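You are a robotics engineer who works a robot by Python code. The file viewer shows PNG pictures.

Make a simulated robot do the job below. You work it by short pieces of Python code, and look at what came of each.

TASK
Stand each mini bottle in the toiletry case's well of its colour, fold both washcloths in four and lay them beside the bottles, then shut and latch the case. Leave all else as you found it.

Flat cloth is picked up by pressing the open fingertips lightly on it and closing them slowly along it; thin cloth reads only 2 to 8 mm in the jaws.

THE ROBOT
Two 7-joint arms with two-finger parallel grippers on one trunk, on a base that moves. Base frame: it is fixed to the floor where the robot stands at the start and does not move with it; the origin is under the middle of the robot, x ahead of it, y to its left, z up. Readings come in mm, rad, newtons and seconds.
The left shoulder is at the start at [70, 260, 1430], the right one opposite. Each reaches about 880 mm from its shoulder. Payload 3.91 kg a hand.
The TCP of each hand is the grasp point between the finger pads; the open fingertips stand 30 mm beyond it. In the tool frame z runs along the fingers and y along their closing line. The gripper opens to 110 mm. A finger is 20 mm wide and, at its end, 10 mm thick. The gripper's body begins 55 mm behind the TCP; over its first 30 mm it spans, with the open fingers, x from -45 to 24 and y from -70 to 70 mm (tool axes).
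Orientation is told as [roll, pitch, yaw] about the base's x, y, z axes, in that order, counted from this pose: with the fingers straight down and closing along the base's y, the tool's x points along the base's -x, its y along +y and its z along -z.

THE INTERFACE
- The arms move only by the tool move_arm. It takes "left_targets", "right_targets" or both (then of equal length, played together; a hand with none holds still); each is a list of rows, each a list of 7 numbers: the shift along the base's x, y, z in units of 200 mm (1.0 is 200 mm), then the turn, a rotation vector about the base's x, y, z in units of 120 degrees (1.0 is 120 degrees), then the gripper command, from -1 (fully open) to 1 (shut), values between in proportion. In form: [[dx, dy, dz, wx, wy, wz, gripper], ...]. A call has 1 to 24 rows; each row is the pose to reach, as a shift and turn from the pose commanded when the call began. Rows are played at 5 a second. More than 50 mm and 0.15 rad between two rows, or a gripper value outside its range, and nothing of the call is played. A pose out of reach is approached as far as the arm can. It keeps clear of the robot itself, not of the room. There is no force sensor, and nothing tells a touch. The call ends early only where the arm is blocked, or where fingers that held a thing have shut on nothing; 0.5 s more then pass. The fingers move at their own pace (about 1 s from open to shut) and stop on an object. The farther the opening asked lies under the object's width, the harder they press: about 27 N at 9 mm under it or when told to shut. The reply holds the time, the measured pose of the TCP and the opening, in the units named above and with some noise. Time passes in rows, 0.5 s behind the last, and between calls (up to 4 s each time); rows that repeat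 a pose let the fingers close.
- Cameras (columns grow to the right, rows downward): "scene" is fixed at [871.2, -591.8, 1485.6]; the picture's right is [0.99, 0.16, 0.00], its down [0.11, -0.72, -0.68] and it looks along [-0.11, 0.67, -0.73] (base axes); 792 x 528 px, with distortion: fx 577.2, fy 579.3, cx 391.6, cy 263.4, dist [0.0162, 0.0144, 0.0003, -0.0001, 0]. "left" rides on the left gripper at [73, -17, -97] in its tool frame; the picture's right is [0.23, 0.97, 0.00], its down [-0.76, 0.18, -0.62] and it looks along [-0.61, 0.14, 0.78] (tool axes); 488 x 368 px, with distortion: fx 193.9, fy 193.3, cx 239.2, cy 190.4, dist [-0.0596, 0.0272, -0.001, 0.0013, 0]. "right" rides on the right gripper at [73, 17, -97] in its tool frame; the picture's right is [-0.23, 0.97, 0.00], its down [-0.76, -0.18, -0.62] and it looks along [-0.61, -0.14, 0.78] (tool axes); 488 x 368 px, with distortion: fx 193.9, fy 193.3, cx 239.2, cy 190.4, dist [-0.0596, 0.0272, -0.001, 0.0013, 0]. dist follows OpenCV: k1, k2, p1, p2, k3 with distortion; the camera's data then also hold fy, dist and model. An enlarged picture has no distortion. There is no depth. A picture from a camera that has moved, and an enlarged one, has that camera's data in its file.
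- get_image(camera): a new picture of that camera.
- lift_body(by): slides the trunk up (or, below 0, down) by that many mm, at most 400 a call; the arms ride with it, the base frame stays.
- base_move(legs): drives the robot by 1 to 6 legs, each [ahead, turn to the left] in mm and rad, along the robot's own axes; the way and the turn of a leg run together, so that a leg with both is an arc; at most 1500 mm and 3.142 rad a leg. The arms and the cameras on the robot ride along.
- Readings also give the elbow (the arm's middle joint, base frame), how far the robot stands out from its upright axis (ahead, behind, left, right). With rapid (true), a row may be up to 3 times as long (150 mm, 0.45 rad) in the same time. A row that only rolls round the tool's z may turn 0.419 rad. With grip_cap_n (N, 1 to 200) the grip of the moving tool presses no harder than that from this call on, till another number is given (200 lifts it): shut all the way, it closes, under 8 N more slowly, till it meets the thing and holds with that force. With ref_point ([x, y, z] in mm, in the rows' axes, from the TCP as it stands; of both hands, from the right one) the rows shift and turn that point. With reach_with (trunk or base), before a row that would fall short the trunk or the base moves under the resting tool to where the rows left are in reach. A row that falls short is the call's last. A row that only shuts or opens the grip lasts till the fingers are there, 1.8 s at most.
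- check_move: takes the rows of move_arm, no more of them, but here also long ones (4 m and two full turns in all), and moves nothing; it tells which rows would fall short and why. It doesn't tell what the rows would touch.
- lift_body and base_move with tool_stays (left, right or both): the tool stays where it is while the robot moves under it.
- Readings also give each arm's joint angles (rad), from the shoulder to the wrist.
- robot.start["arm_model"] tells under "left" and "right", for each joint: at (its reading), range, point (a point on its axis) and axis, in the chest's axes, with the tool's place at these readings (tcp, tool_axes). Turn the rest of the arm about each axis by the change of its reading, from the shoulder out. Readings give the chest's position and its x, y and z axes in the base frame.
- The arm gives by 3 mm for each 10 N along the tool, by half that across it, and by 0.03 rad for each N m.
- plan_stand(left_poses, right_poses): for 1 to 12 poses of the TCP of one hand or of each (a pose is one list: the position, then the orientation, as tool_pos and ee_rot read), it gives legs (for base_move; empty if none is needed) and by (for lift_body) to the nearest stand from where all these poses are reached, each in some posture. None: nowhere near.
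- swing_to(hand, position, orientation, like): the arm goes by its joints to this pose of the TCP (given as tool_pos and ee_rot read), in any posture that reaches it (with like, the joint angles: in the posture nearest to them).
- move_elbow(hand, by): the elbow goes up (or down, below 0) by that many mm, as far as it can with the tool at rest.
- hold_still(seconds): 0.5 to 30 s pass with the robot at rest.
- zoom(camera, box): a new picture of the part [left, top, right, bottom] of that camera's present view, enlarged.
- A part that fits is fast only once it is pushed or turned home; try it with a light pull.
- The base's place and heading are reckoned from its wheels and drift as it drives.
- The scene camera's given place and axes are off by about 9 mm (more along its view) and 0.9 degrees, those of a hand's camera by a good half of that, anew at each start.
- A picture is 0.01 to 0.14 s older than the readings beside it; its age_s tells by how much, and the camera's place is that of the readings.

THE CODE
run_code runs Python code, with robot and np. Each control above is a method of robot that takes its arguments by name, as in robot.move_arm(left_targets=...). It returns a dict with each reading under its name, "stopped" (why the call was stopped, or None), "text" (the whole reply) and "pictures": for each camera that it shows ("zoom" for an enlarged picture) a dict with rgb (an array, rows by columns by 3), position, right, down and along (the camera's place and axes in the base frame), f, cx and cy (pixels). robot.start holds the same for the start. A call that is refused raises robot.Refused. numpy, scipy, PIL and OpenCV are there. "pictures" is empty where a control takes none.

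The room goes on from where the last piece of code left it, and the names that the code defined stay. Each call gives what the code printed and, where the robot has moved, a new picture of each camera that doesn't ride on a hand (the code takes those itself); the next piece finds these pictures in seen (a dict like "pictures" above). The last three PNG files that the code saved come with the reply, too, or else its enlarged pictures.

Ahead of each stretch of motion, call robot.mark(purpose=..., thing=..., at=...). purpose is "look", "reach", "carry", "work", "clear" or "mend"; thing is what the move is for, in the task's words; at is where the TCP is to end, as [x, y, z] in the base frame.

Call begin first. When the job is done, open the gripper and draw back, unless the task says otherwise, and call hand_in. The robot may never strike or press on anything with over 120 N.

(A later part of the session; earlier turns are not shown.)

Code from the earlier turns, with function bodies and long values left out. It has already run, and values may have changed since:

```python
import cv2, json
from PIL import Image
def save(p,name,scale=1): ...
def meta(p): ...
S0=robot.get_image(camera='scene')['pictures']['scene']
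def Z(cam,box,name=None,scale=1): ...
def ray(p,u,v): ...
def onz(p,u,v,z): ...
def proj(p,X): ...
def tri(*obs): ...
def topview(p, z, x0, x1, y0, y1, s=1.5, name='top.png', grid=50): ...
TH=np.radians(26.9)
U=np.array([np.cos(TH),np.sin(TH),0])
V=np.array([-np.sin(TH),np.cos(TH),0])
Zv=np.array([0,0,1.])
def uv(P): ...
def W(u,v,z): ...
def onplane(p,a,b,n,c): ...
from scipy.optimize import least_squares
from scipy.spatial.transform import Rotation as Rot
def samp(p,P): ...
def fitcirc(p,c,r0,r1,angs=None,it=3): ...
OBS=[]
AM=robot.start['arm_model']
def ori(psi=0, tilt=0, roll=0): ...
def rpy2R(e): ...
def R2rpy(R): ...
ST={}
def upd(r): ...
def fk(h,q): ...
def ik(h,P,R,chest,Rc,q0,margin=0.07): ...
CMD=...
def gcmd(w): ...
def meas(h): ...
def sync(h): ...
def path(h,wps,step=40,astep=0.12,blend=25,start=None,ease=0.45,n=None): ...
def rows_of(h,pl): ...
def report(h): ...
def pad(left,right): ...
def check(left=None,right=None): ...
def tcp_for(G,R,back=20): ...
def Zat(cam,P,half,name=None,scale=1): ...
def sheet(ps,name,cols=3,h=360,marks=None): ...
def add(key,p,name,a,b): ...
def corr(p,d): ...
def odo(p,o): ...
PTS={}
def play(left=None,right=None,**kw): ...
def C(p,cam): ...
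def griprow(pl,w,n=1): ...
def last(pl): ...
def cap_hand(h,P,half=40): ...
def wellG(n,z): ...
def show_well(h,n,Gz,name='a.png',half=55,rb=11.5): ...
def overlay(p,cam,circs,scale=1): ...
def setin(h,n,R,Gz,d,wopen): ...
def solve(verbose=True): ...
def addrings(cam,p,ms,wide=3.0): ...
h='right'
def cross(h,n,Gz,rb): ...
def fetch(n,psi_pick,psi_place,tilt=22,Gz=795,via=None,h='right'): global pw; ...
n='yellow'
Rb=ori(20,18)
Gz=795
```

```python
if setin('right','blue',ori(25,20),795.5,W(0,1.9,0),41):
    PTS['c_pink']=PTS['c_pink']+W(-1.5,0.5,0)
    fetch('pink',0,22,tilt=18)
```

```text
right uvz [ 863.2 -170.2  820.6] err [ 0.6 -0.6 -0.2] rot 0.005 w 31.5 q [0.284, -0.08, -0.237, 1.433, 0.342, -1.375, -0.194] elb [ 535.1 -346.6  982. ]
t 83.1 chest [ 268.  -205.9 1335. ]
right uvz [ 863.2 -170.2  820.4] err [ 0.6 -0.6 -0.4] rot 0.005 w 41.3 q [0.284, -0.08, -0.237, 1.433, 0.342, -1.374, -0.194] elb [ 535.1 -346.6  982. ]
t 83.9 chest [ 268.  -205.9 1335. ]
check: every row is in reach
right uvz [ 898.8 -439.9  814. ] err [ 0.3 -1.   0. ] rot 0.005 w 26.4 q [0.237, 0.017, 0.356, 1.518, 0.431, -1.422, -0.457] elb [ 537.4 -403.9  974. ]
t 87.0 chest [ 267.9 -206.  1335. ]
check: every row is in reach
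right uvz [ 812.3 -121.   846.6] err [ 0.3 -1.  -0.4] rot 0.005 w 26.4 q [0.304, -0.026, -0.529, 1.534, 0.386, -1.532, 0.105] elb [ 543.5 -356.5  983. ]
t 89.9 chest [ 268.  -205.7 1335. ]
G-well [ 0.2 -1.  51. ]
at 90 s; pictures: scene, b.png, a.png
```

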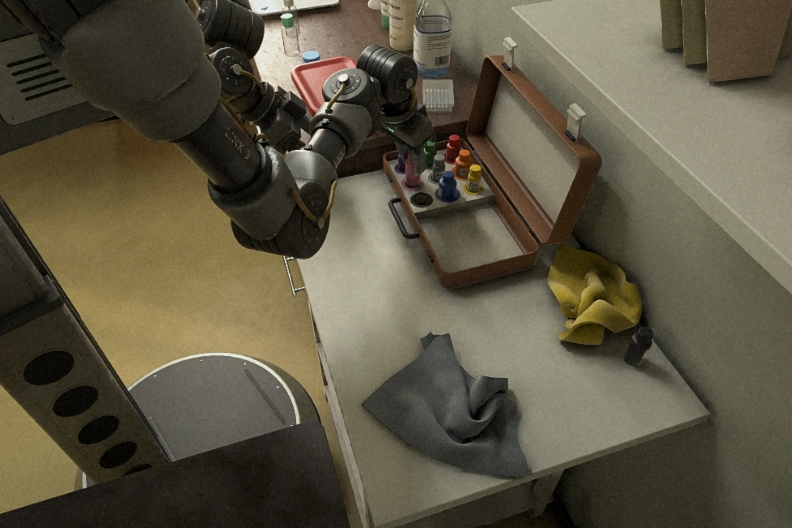

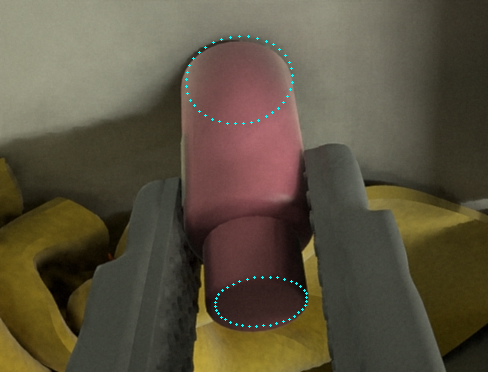

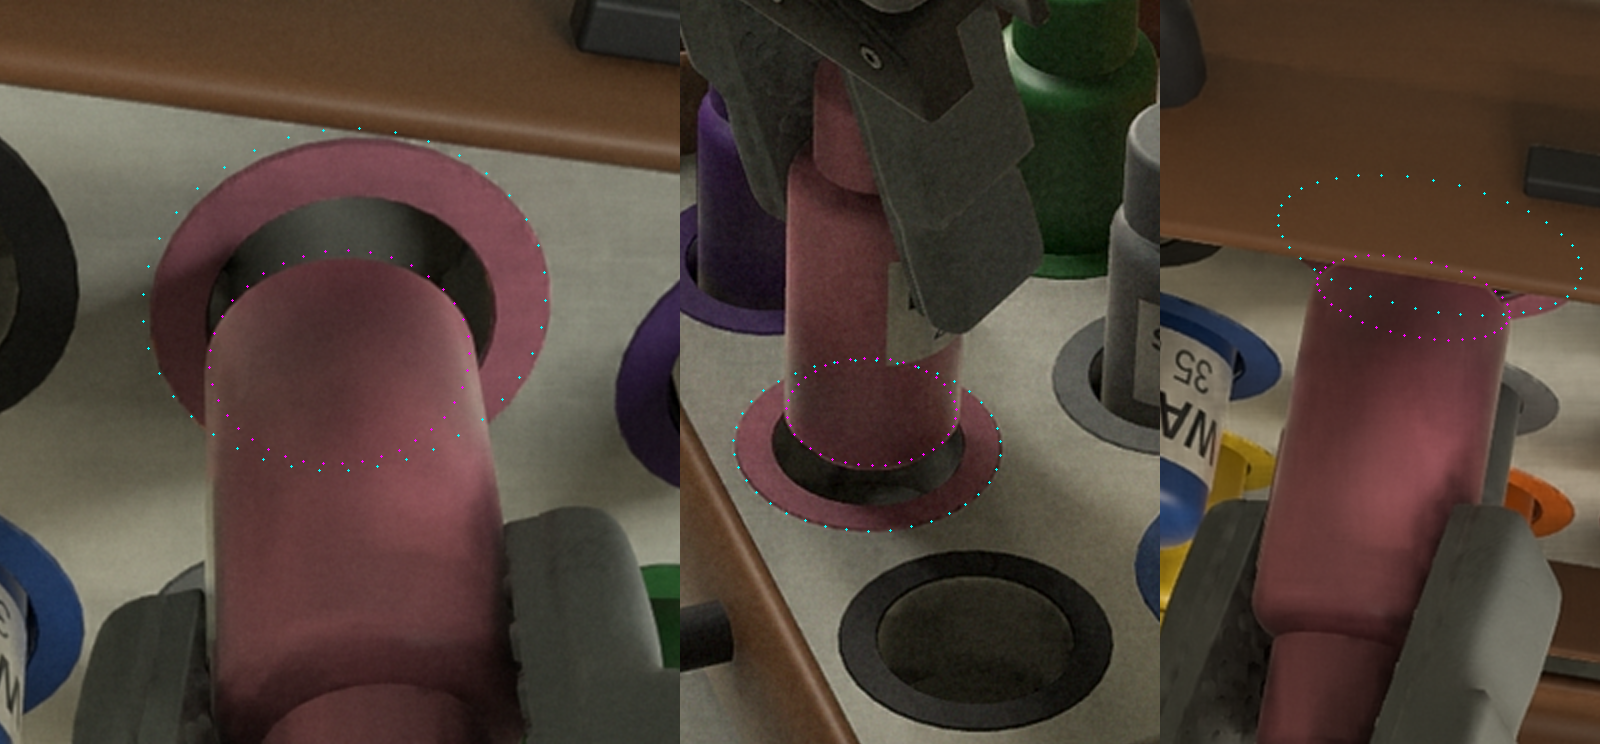

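```python
if setin('right','pink',ori(22,18),795.3,W(0,1.4,0),36):
    n='black';tl=25;c=PTS['c_black']=PTS['c_black']+W(-2,0,0);G=np.r_[c[:2],795];Ra=ori(-12,tl);Rb=ori(18,tl);wo=45
    R0_=CMD[h]['R'];up=CMD[h]['P'].copy();up[2]=tcp_for([0,0,868],R0_)[2]
    pa=path(h,[(up,R0_),(tcp_for(W(885,-450,872),ori(-5,tl)),ori(-5,tl),wo),(tcp_for(np.r_[G[:2],864],Ra),Ra,wo),(tcp_for(G,Ra),Ra,wo)],step=46,astep=0.14,blend=18)
    r=check(right=pa)
    if 'every row' in r['text']:
        robot.mark(purpose='reach',thing='black mini bottle',at=tcp_for(G,Ra).tolist())
        if play(right=griprow(pa,13)) and abs(ST['right_gripper_width']-27)<2.5:
            Image.fromarray(overlay(Zat(h,c-[0,0,28],55),h,[(c,9,(0,255,255)),(np.r_[c[:2],751],13.5,(0,255,255))],1)).save('b.png')
            pb=path(h,[(tcp_for(np.r_[G[:2],878],Ra),Ra),(tcp_for(W(880,-440,882),ori(0,tl)),ori(0,tl)),(tcp_for(wellG(n,878),Rb),Rb),(tcp_for(wellG(n,828)+W(0,1.2,0),Rb),Rb)],step=45,astep=0.14,blend=18)
            r=check(right=pb)
            if 'every row' in r['text']:
                robot.mark(purpose='carry',thing='black mini bottle',at=tcp_for(wellG(n,801.5),Rb).tolist())
                if play(right=pb): pw=cross(h,n,795,13.5)
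```

```text
right uvz [ 812.9 -119.4  821. ] err [ 0.9 -0.8  0.2] rot 0.005 w 26.4 q [0.288, -0.052, -0.497, 1.454, 0.368, -1.447, 0.093] elb [ 535.5 -350.2  981. ]
t 90.9 chest [ 267.9 -206.  1335. ]
right uvz [ 812.6 -120.3  820.8] err [ 0.6 -1.7  0. ] rot 0.005 w 36.4 q [0.286, -0.051, -0.497, 1.457, 0.367, -1.447, 0.093] elb [ 535.1 -351.1  981. ]
t 91.5 chest [ 268. -206. 1335.]
check: every row is in reach
right uvz [ 984.7 -580.4  812.9] err [ 0.1 -1.5 -0.2] rot 0.003 w 26.5 q [0.469, 0.157, 0.721, 1.131, 0.265, -1.143, -0.469] elb [ 624.9 -439.2 1015. ]
t 95.6 chest [ 268.  -206.2 1335. ]
check: every row is in reach
right uvz [ 809.2 -170.3  846. ] err [ 0.4 -1.2 -0.1] rot 0.006 w 26.5 q [0.202, 0.105, -0.555, 1.698, 0.374, -1.447, 0.216] elb [ 524.8 -415.4  970. ]
t 99.1 chest [ 268.1 -206.  1335. ]
G-well [ 0.2 -0.1 51.3]
at 99 s; pictures: scene, b.png, a.png
```

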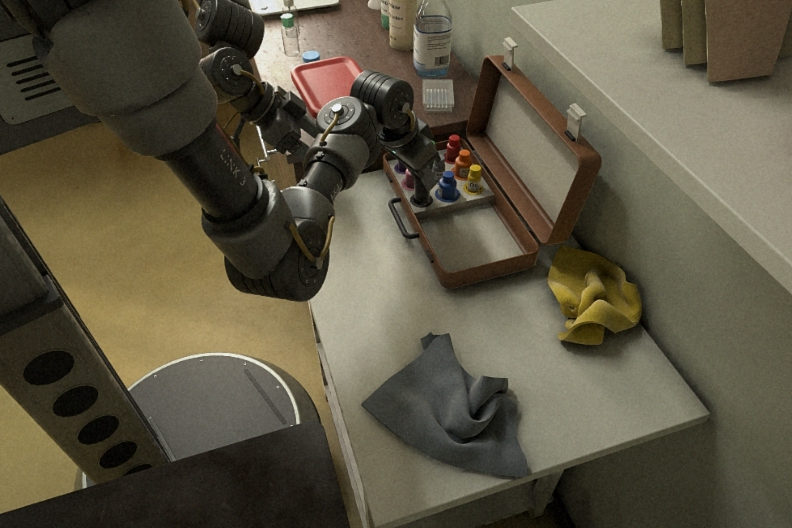

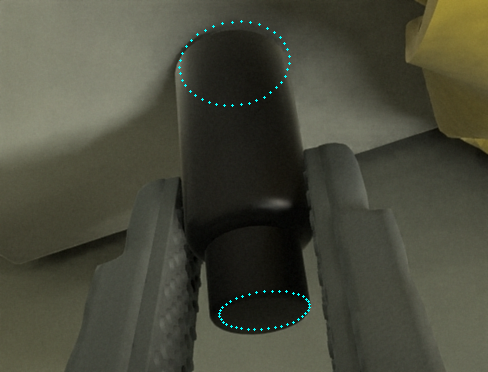

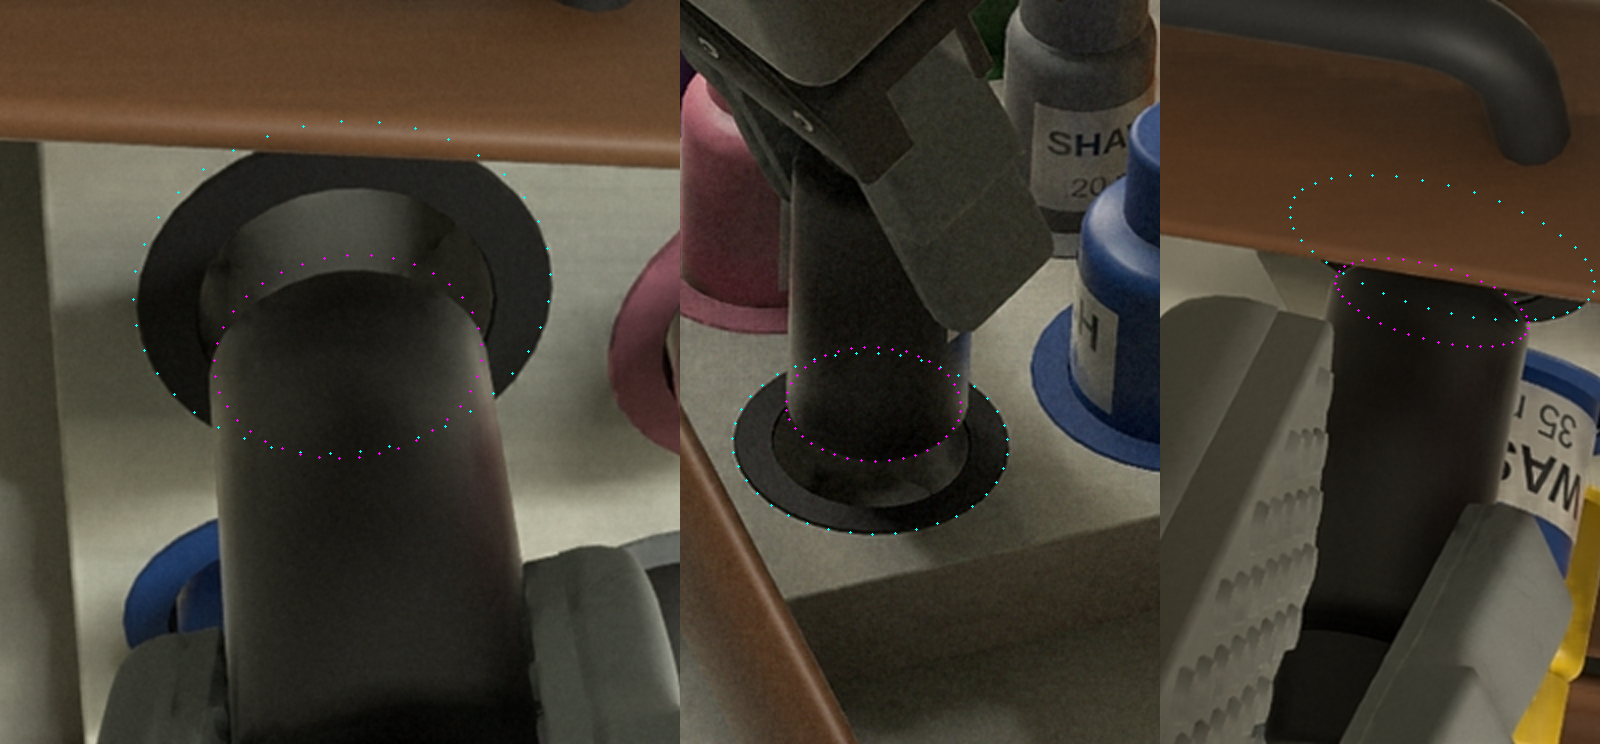

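```python
ok=setin('right','black',ori(18,25),795,W(-0.3,0.2,0),36)
zc1=Z('scene',[352,320,542,486],'a.png',2)
zc2=Z('scene',[530,240,660,355],'b.png',2)
def topuv(p,z,u0,u1,v0,v1,s=2.5,name='top.png',grid=50,cam=None):
    if cam: p=C(p,cam)
    Wd=int((v1-v0)*s);H=int((u1-u0)*s)
    X,Y=np.meshgrid(u1-np.arange(H)/s,v1-np.arange(Wd)/s,indexing='ij')
    P=X.ravel()[:,None]*U+Y.ravel()[:,None]*V+z*Zv
    q=proj(p,P).astype(np.float32);q[(P-p['position'])@p['along']<=5]=-1000
    im=np.ascontiguousarray(cv2.remap(np.asarray(p['rgb']).astype(np.uint8),q[:,0].reshape(H,Wd),q[:,1].reshape(H,Wd),cv2.INTER_CUBIC))
    im=(255*(im/255.)**0.75).astype(np.uint8)
    if grid:
        ov=im.copy()
        for x in range(int(np.ceil(u0/grid))*grid,int(u1),grid):
            r=int((u1-x)*s);cv2.line(ov,(0,r),(Wd,r),(0,255,255),1)
            for I in(im,ov):cv2.putText(I,str(x),(2,r-2),0,0.45,(255,0,0),1)
        for y in range(int(np.ceil(v0/grid))*grid,int(v1),grid):
            c=int((v1-y)*s);cv2.line(ov,(c,0),(c,H),(0,255,255),1)
            for I in(im,ov):cv2.putText(I,str(y),(c+2,12),0,0.45,(255,0,0),1)
        im=cv2.addWeighted(im,0.75,ov,0.25,0)
    if name: Image.fromarray(im).save(name)
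    return im
def stop(name='top.png',z=753,box=(540,1080,-720,-250),s=2.2):
    u0,u1,v0,v1=box
    p=robot.get_image(camera='scene')['pictures']['scene']
    q=proj(C(p,'scene'),[W(a,b,z) for a in(u0,u1) for b in(v0,v1)])
    lo=np.maximum(q.min(0),0);hi=np.minimum(q.max(0),[792,528])
    pz=Z('scene',[float(lo[0]),float(lo[1]),float(hi[0]),float(hi[1])])
    topuv(pz,z,u0,u1,v0,v1,s,name,cam='scene');return pz
pz=stop()
```

```text
right uvz [ 808.7 -169.9  819.8] err [ 0.2 -1.   0.2] rot 0.004 w 26.5 q [0.176, 0.066, -0.522, 1.62, 0.4, -1.354, 0.155] elb [ 511.9 -405.5  968. ]
t 100.4 chest [ 267.9 -206.2 1335.6]
right uvz [ 808.8 -169.9  819.6] err [ 0.3 -1.   0. ] rot 0.004 w 36.5 q [0.176, 0.066, -0.522, 1.62, 0.398, -1.354, 0.155] elb [ 511.9 -405.5  968. ]
t 100.9 chest [ 268.  -206.  1335.5]
at 101 s; pictures: scene, a.png, b.png, top.png
```

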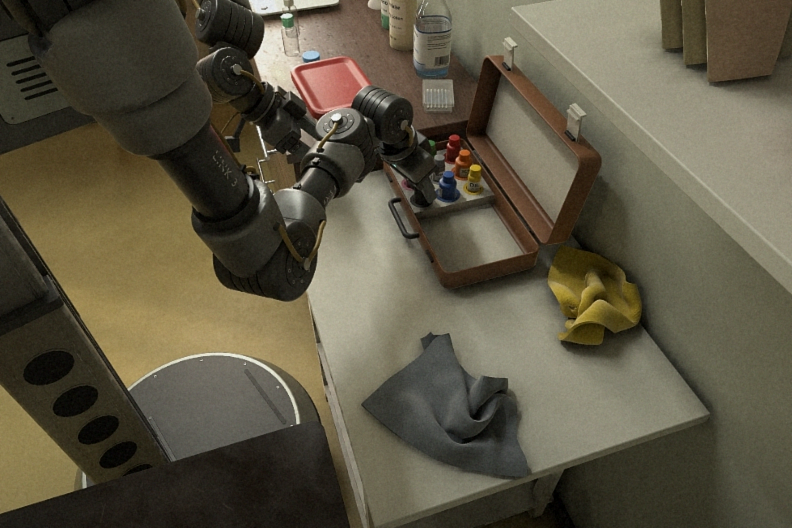

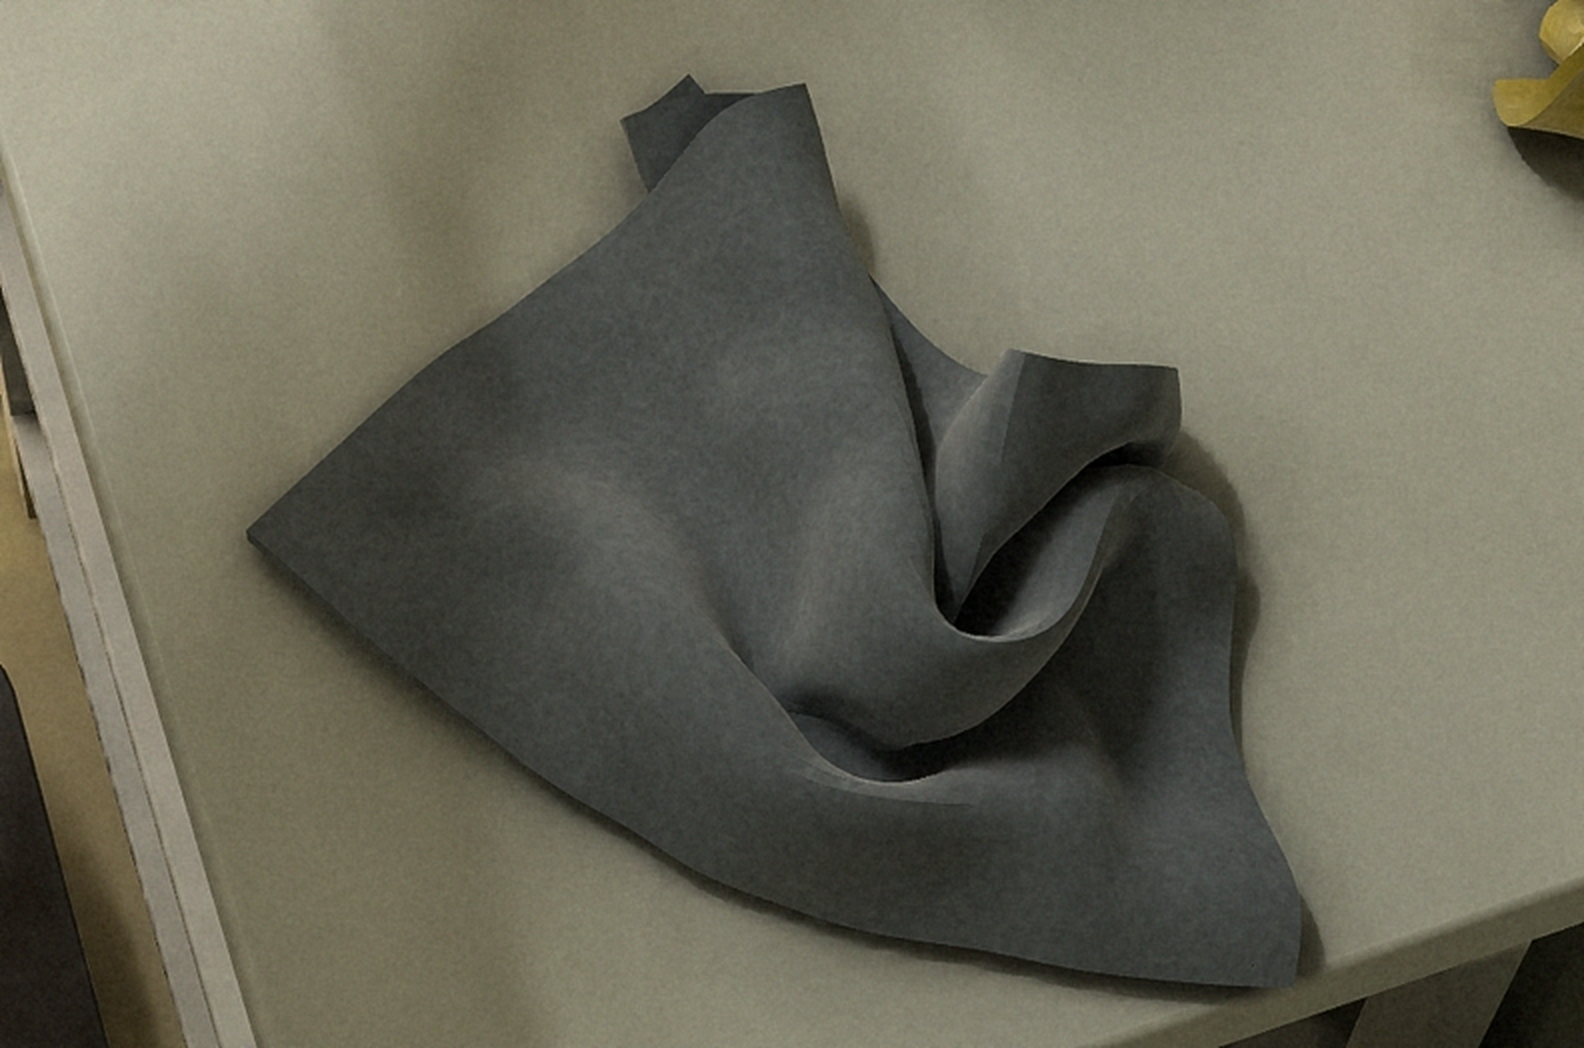

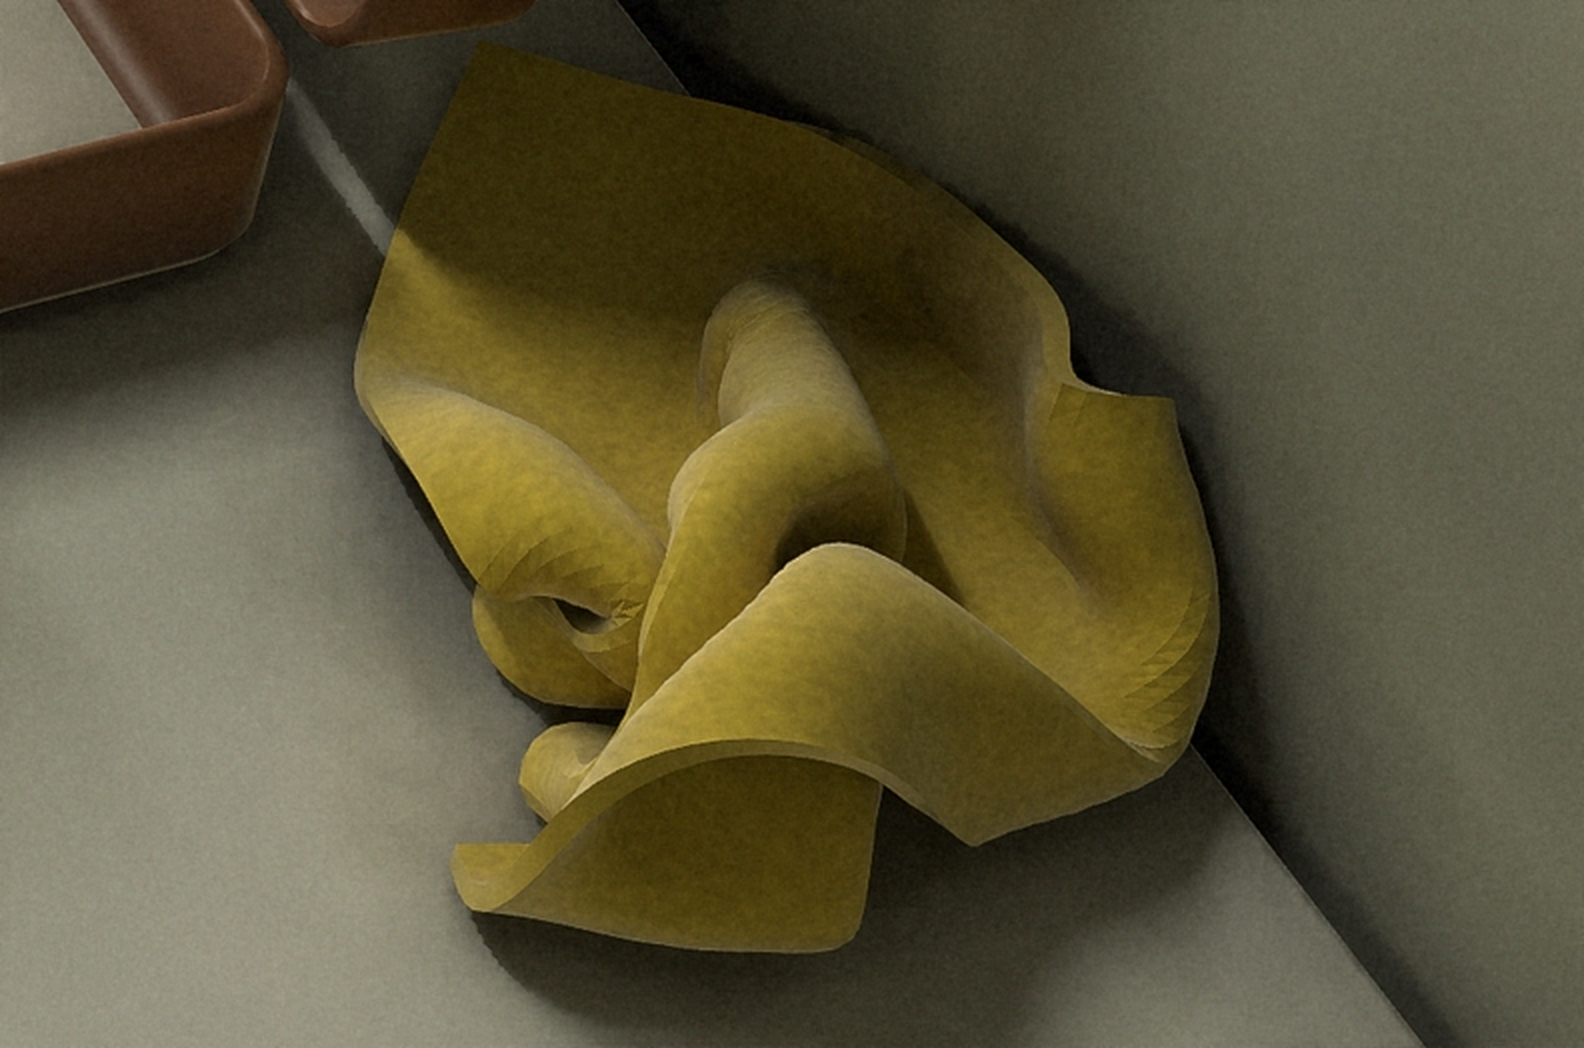

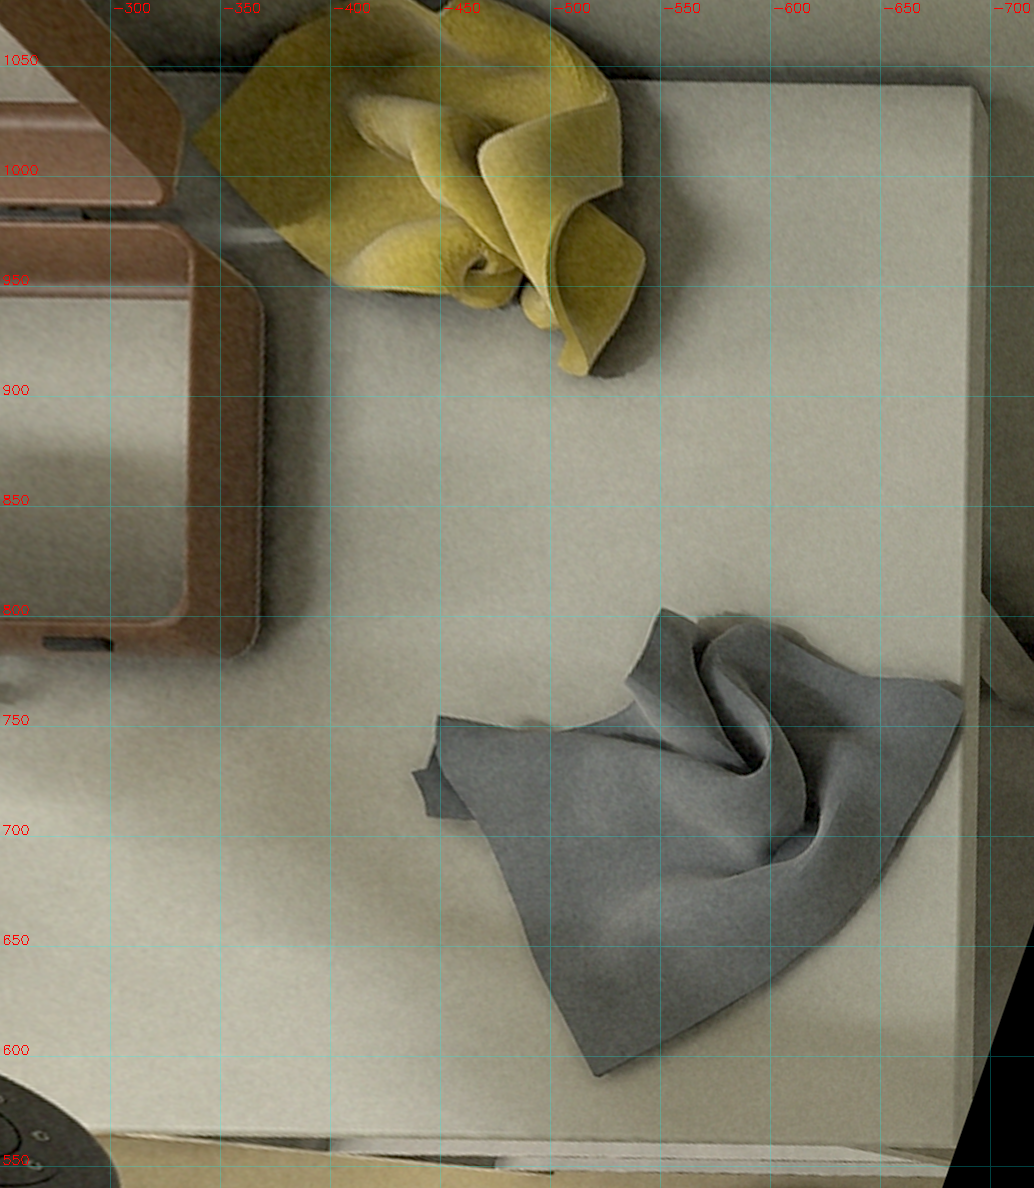

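```python
def ik2(h,P,R,heading,zc,seeds=None,base=(268,-206)):
    ch=W(base[0],base[1],zc);Rc_=Rot.from_euler('z',TH+np.radians(heading)).as_matrix()
    m=AM[h];rg=np.array(m['range']).copy();rg[1,0]=-0.12;p=Rc_.T@(P-ch);Rr_=Rc_.T@R;best=None
    mid=rg.mean(1);half=(rg[:,1]-rg[:,0])/2
    for q0 in seeds or ([0.4,0.2,-0.6,1.5,0,-1.3,0],[0.8,0.4,-1.5,1.6,0,-1.3,1],[0.3,0.3,0.5,1.5,0,-1.3,0]):
        def f(q):
            a,b,_=fk(h,q);return np.r_[(a-p),200*Rot.from_matrix(b@Rr_.T).as_rotvec(),3*((q-mid)/half)**3]
        s=least_squares(f,q0,bounds=(rg[:,0],rg[:,1]),max_nfev=40)
        if best is None or s.cost<best.cost: best=s
    return round(float(np.linalg.norm(best.fun[:6]))),best.x.round(1).tolist()
def tip(P,R): return np.array(P,float)-30*R[:,2]
keys=[('left',W(612,-527,750),ori(-58,20)),('right',W(750,-668,750),ori(-32,20)),('left',W(620,-415,1020),ori(-90,20,-40)),('right',W(620,-625,1020),ori(-90,20,-40)),('left',W(780,-415,870),ori(-90,20,0)),('right',W(780,-625,870),ori(-90,20,0)),('left',W(650,-415,765),ori(-90,20,-20)),('right',W(650,-625,765),ori(-90,20,-20))]
print('roll sign',uv(ori(-90,0,-40)[:,2]*100))
for hd in(-15,-30):
  for zc in(1335,):
    print(hd,zc)
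    for hh,P_,R_ in keys: print('  ',hh,uv(P_),ik2(hh,tip(P_,R_),R_,hd,zc))
```

```text
roll sign [-64.3  -0.  -76.6]
-15 1335
   left [ 612. -527.  750.] (52, [0.6, -0.1, -1.4, 1.2, -0.4, -0.9, 1.2])
   right [ 750. -668.  750.] (0, [0.5, 0.5, -0.6, 1.2, -0.8, -1.0, 1.5])
   left [ 620. -415. 1020.] (0, [1.5, 0.0, -1.8, 1.4, -0.9, 0.6, 1.7])
   right [ 620. -625. 1020.] (190, [0.3, 0.3, -0.3, 1.9, 0.0, -2.0, 1.5])
   left [ 780. -415.  870.] (0, [1.2, 0.0, -1.6, 1.2, -1.0, -0.2, 1.3])
   right [ 780. -625.  870.] (0, [0.6, 0.2, -0.6, 1.3, 0.4, -1.8, 1.3])
   left [ 650. -415.  765.] (0, [1.0, -0.1, -1.7, 0.9, -1.0, 0.0, 1.1])
   right [ 650. -625.  765.] (0, [0.4, 0.2, -0.6, 1.2, 0.4, -1.9, 1.4])
-30 1335
   left [ 612. -527.  750.] (0, [0.6, -0.1, -1.2, 1.2, -0.7, -1.1, 1.4])
   right [ 750. -668.  750.] (0, [0.8, 0.2, -1.0, 0.8, -0.7, -0.8, 1.5])
   left [ 620. -415. 1020.] (0, [1.4, 0.4, -1.7, 1.7, -0.9, 0.4, 1.8])
   right [ 620. -625. 1020.] (99, [1.3, -0.1, -0.0, 0.0, -1.0, -2.0, 2.4])
   left [ 780. -415.  870.] (0, [1.2, 0.4, -1.7, 1.5, -1.0, -0.3, 1.5])
   right [ 780. -625.  870.] (0, [0.8, -0.1, -0.6, 0.9, -0.2, -1.7, 1.7])
   left [ 650. -415.  765.] (0, [0.9, 0.3, -1.6, 1.3, -0.9, -0.1, 1.3])
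   right [ 650. -625.  765.] (0, [0.6, -0.1, -0.7, 0.8, 0.0, -1.8, 1.6])
at 101 s; pictures: none, as the robot has not moved
```

```python
keys=[('left',W(612,-527,750),ori(-58,20)),('right',W(750,-668,750),ori(-32,20)),('left',W(640,-415,1020),ori(-90,20,40)),('right',W(640,-625,1020),ori(-90,20,40)),('left',W(690,-415,940),ori(-90,20,25)),('right',W(690,-625,940),ori(-90,20,25)),('left',W(790,-415,870),ori(-90,20,10)),('right',W(790,-625,870),ori(-90,20,10)),('left',W(650,-415,765),ori(-90,20,20)),('right',W(650,-625,765),ori(-90,20,20))]
for hd in(-26,):
  for zc in(1335,):
    print(hd,zc)
    for hh,P_,R_ in keys: print('  ',hh,uv(P_),ik2(hh,tip(P_,R_),R_,hd,zc))
```

```text
-26 1335
   left [ 612. -527.  750.] (8, [0.6, -0.1, -1.3, 1.1, -0.6, -1.1, 1.4])
   right [ 750. -668.  750.] (0, [0.7, 0.3, -0.9, 1.0, -0.8, -0.9, 1.6])
   left [ 640. -415. 1020.] (20, [0.8, 0.1, -1.4, 2.1, 0.0, -2.0, 0.4])
   right [ 640. -625. 1020.] (0, [0.4, 0.5, -0.8, 2.3, 0.7, -1.7, 1.2])
   left [ 690. -415.  940.] (0, [0.5, 0.2, -1.2, 2.0, 0.4, -1.8, -0.2])
   right [ 690. -625.  940.] (0, [0.4, 0.3, -0.8, 1.9, 0.6, -1.7, 1.2])
   left [ 790. -415.  870.] (0, [1.2, 0.3, -1.6, 1.5, -1.0, -0.5, 1.5])
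   right [ 790. -625.  870.] (0, [0.6, 0.0, -0.6, 1.2, -0.0, -1.6, 1.6])
   left [ 650. -415.  765.] (0, [0.5, 0.2, -1.3, 1.6, -0.4, -1.3, 0.7])
   right [ 650. -625.  765.] (0, [0.2, 0.3, -0.7, 1.6, 0.1, -1.3, 1.7])
at 101 s; pictures: none, as the robot has not moved
```

```python
robot.mark(purpose='clear',thing='black mini bottle',at=(CMD['right']['P']+[0,0,75]).tolist())
ok=play(right=path('right',[(CMD['right']['P']+[0,0,75],None,40)],step=40))
if ok:
    robot.mark(purpose='reach',thing='grey washcloth',at=W(650,-590,895).tolist())
    r=upd(robot.base_move(legs=[[0,-0.86]]));print(r['text']);sync('left');sync('right');report('left');report('right')
    L4=robot.get_image(camera='left')['pictures']['left']
    R4=robot.get_image(camera='right')['pictures']['right']
    save(L4,'l.png',2);save(R4,'r.png',2)
    Z('scene',[375,120,510,225],'a.png')
```

```text
right uvz [ 808.7 -170.6  894.3] err [ 0.2 -1.7 -0.3] rot 0.005 w 39.5 q [0.267, 0.155, -0.634, 1.817, 0.461, -1.604, 0.213] elb [ 551.6 -424.5  979. ]
t 101.9 chest [ 268.1 -205.9 1335.5]
t: 104.7
left_tool_pos: [727.5, -86.2, 884.9]
left_ee_rot: [0.002, -0.733, -0.546]
left_gripper_width: 78.5
left_joint angles: [1.108, 0.176, -2.051, 1.976, -0.515, -1.281, 2.232]
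left_elbow: [742.0, 225.0, 1154.0]
right_tool_pos: [849.7, -225.0, 894.4]
right_ee_rot: [-0.003, -0.433, -0.056]
right_gripper_width: 39.5
right_joint angles: [0.269, 0.154, -0.632, 1.813, 0.459, -1.602, 0.213]
right_elbow: [518.0, -368.0, 979.0]
trunk travel left (down, up): [-846.0, 94.0]
robot x, y, heading: [332.6, -64.7, -0.028]
stands out: [540.0, 280.0, 370.0, 370.0]
chest position: [332.5, -61.9, 1335.5]
chest axes: [[0.9996, -0.0283, -0.0002], [0.0283, 0.9996, -0.0005], [0.0002, 0.0005, 1.0]]
left uvz [ 609.8 -406.   884.9] err [0. 0. 0.] rot 0.0 w 78.5 q [1.108, 0.176, -2.051, 1.976, -0.515, -1.281, 2.232] elb [ 763.5 -135.1 1154. ]
right uvz [ 656.  -585.1  894.4] err [0. 0. 0.] rot 0.0 w 39.5 q [0.269, 0.154, -0.632, 1.813, 0.459, -1.602, 0.213] elb [ 295.5 -562.5  979. ]
at 105 s; pictures: scene, l.png, r.png, a.png
```

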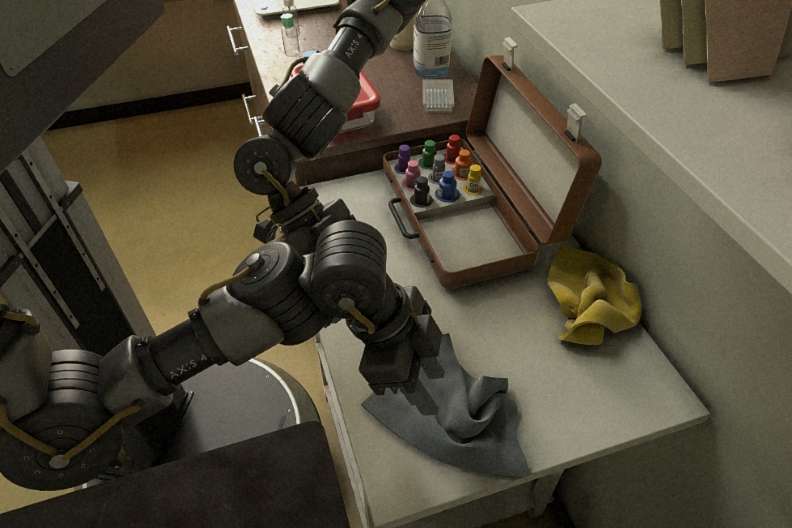

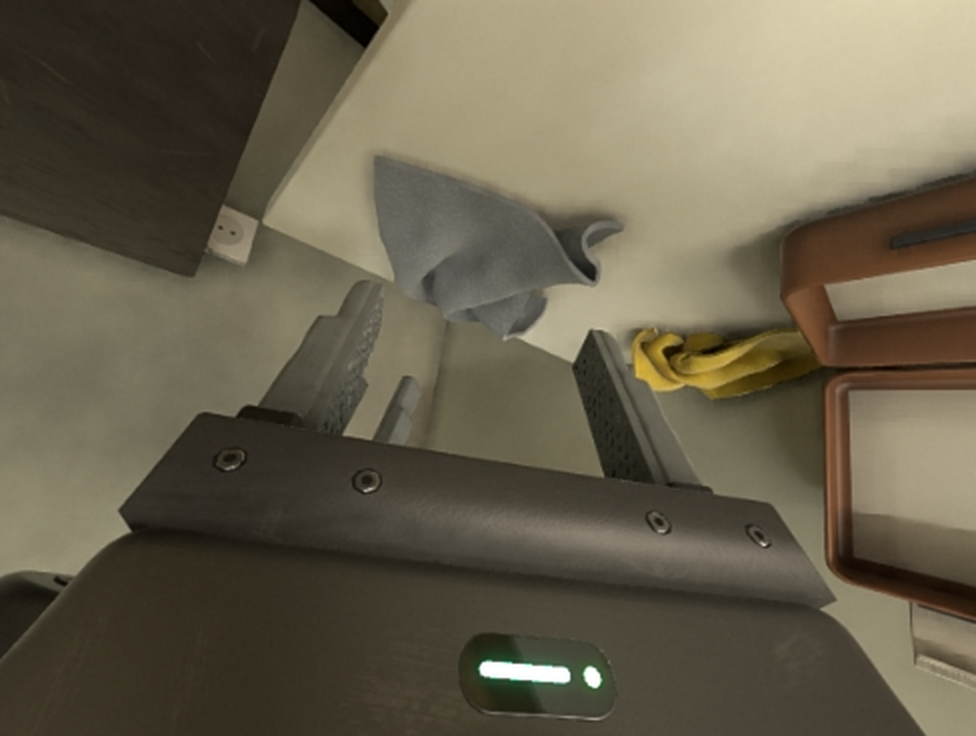

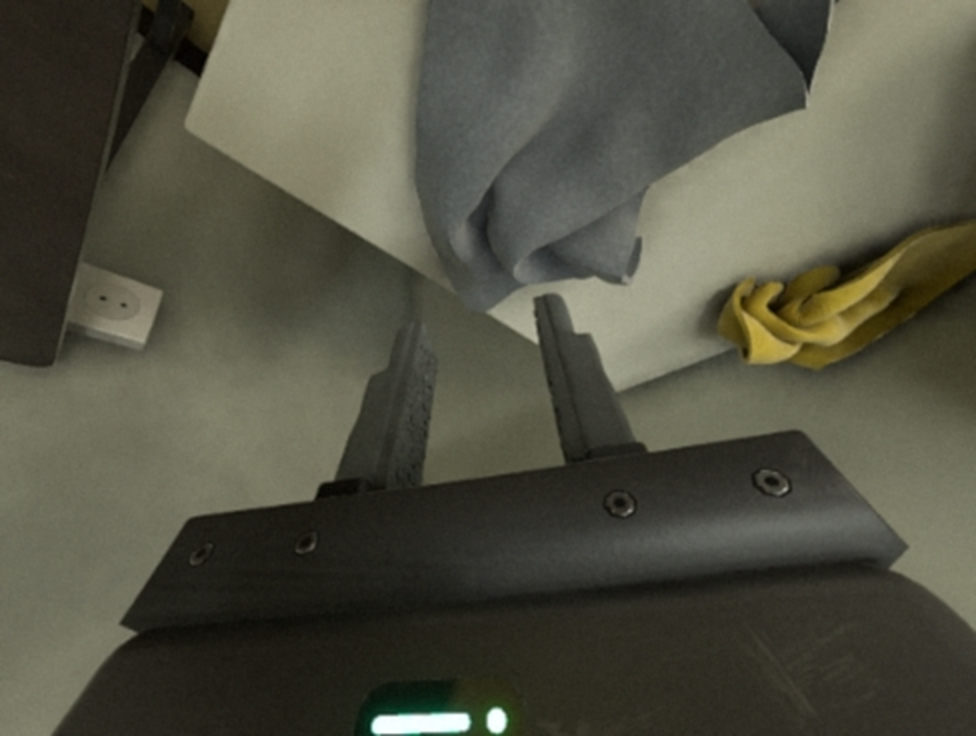

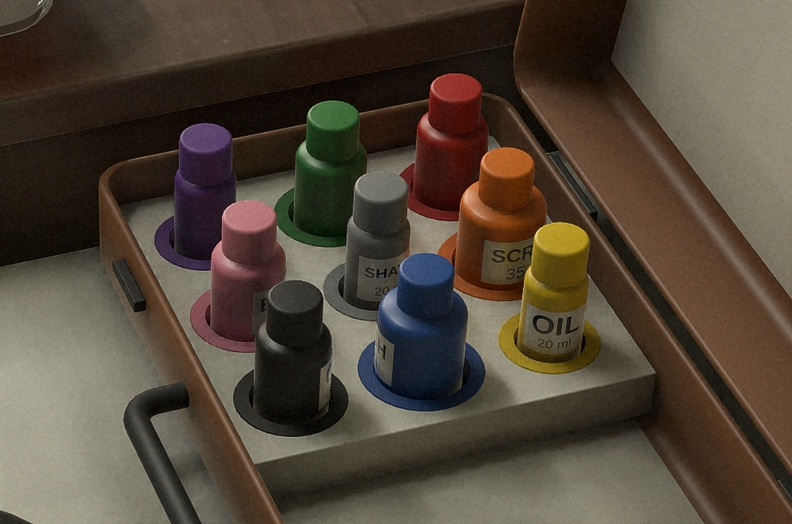

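```python
OBS[:]=[((k+'2' if k in('left','right') else k),p,n_,a,b) for k,p,n_,a,b in OBS]
za=Z('left',[120,60,320,185],'a.png',2);zb=Z('right',[190,90,340,205],'b.png',2)
zs=Z('scene',[340,440,472,528],'c.png',1)
print(uv(onz(C(L4,'left'),375/2,156/2,752)),uv(onz(C(L4,'left'),262/2,221/2,749)),uv(onz(C(R4,'right'),184/2,127/2,749)),uv(onz(C(S0,'scene'),748/2,1046/2,749)))
```

```text
[ 593.7 -514.   752. ] [ 564.6 -670.9  749. ] [ 566.8 -677.1  749. ] [ 559.6 -677.5  749. ]
at 105 s; pictures: a.png, b.png, c.png
```

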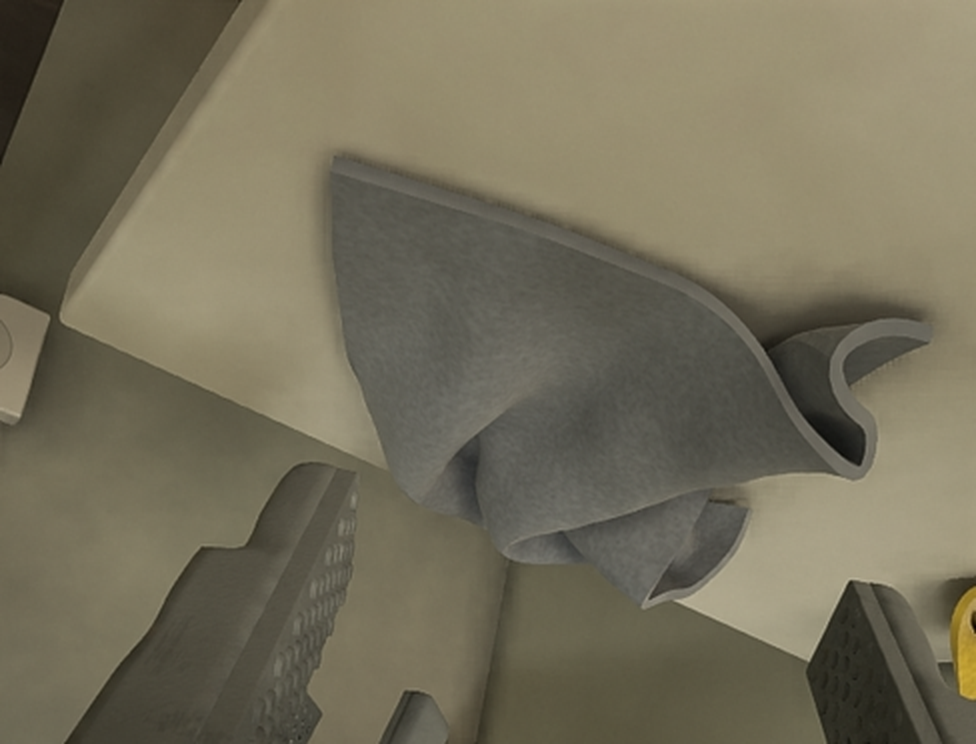

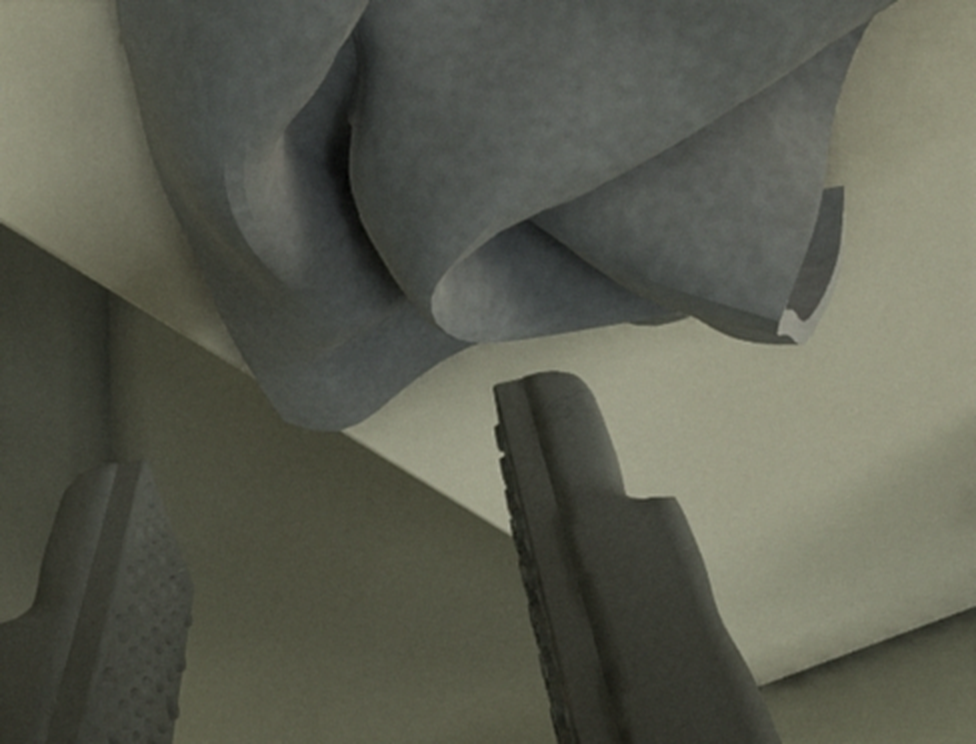

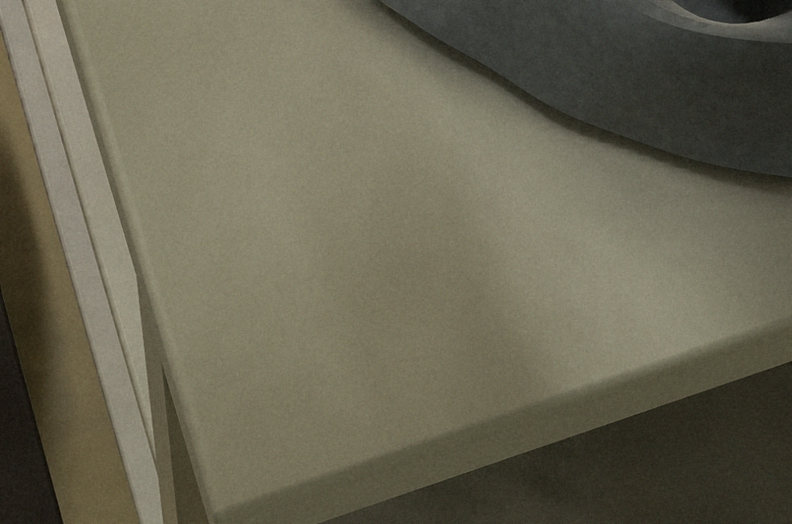

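```python
add('left',za,'t_cloth',329/2,170/2)
add('left',za,'t_FR',61/2,319/2);add('scene',zs,'t_FR',214,516);add('right',R4,'t_FR',184/2,127/2)
add('right',zb,'t_BR',763/2,686/2);add('scene',S0,'t_BR',1419/2,826/2)
add('left',za,'t_fold',862/2,478/2);add('scene',zc1,'t_fold',805/2,84/2);add('right',R4,'t_fold',806/2,108/2)
solve()
pz=stop(z=754)
topuv(R4,754,540,900,-720,-400,2.2,'b.png',cam='right');
```

```text
scene [1.2 0.4 3.9] [ 0.04 -0.01  0.48] sd [3.1 2.5 3.2]
left [-1.7  0.1 -5.1] [ 0.05 -0.17 -0.43] sd [0.9 1.4 1.4]
right [-0.8 -2.   0.1] [-0.11 -0.27 -0.04] sd [1.2 1.5 1.4]
odo {'0': array([-3.3057e+00, -3.3600e-01, -1.0000e-03]), '1': array([-2.0477,  3.2602,  0.0124]), '2': array([-4.2035,  6.1   ,  0.0158])} rms 0.27 max 0.8
c_green [ 795.2 -464.6  816.8] [1.3 1.4 1.6]
c_grey [664.4 -54.  818.6] [2.  2.  2.1]
c_orange [ 890.3 -623.7  817.5] [1.6 1.7 1.9]
c_pink [ 908.3 -431.   817.1] [1.5 1.5 1.6]
c_purple [ 624.4 -217.3  816.9] [1.6 1.8 1.8]
c_red [ 658.3 -429.   817.3] [1.2 1.4 1.5]
t_BR [1051.2 -677.9  748.2] [3.  1.9 2.6]
t_FR [ 565.9 -678.3  746.8] [1.4 1.6 1.9]
t_cloth [ 594.6 -516.8  752.6] [1.3 1.4 1.7]
t_corner [568.2 -17.  748.8] [2.1 2.4 2.6]
t_fold [ 747.9 -461.4  782.2] [1.3 1.  1.8]
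w_black [ 815.2 -160.5  776.6] [1.8 1.5 1.6]
w_blue [ 867.2 -160.6  776.6] [1.9 1.5 1.6]
w_green [867.4 -60.6 776.6] [2.2 1.6 1.6]
w_grey [ 867.3 -110.6  776.6] [2.  1.5 1.6]
w_orange [ 919.3 -110.7  776.6] [2.1 1.6 1.6]
w_pink [ 815.3 -110.5  776.6] [2.  1.5 1.6]
w_purple [815.3 -60.5 776.6] [2.1 1.6 1.6]
w_red [919.3 -60.6 776.6] [2.3 1.6 1.6]
w_yellow [ 919.2 -160.8  776.6] [2.  1.5 1.6]
at 105 s; pictures: top.png, b.png
```

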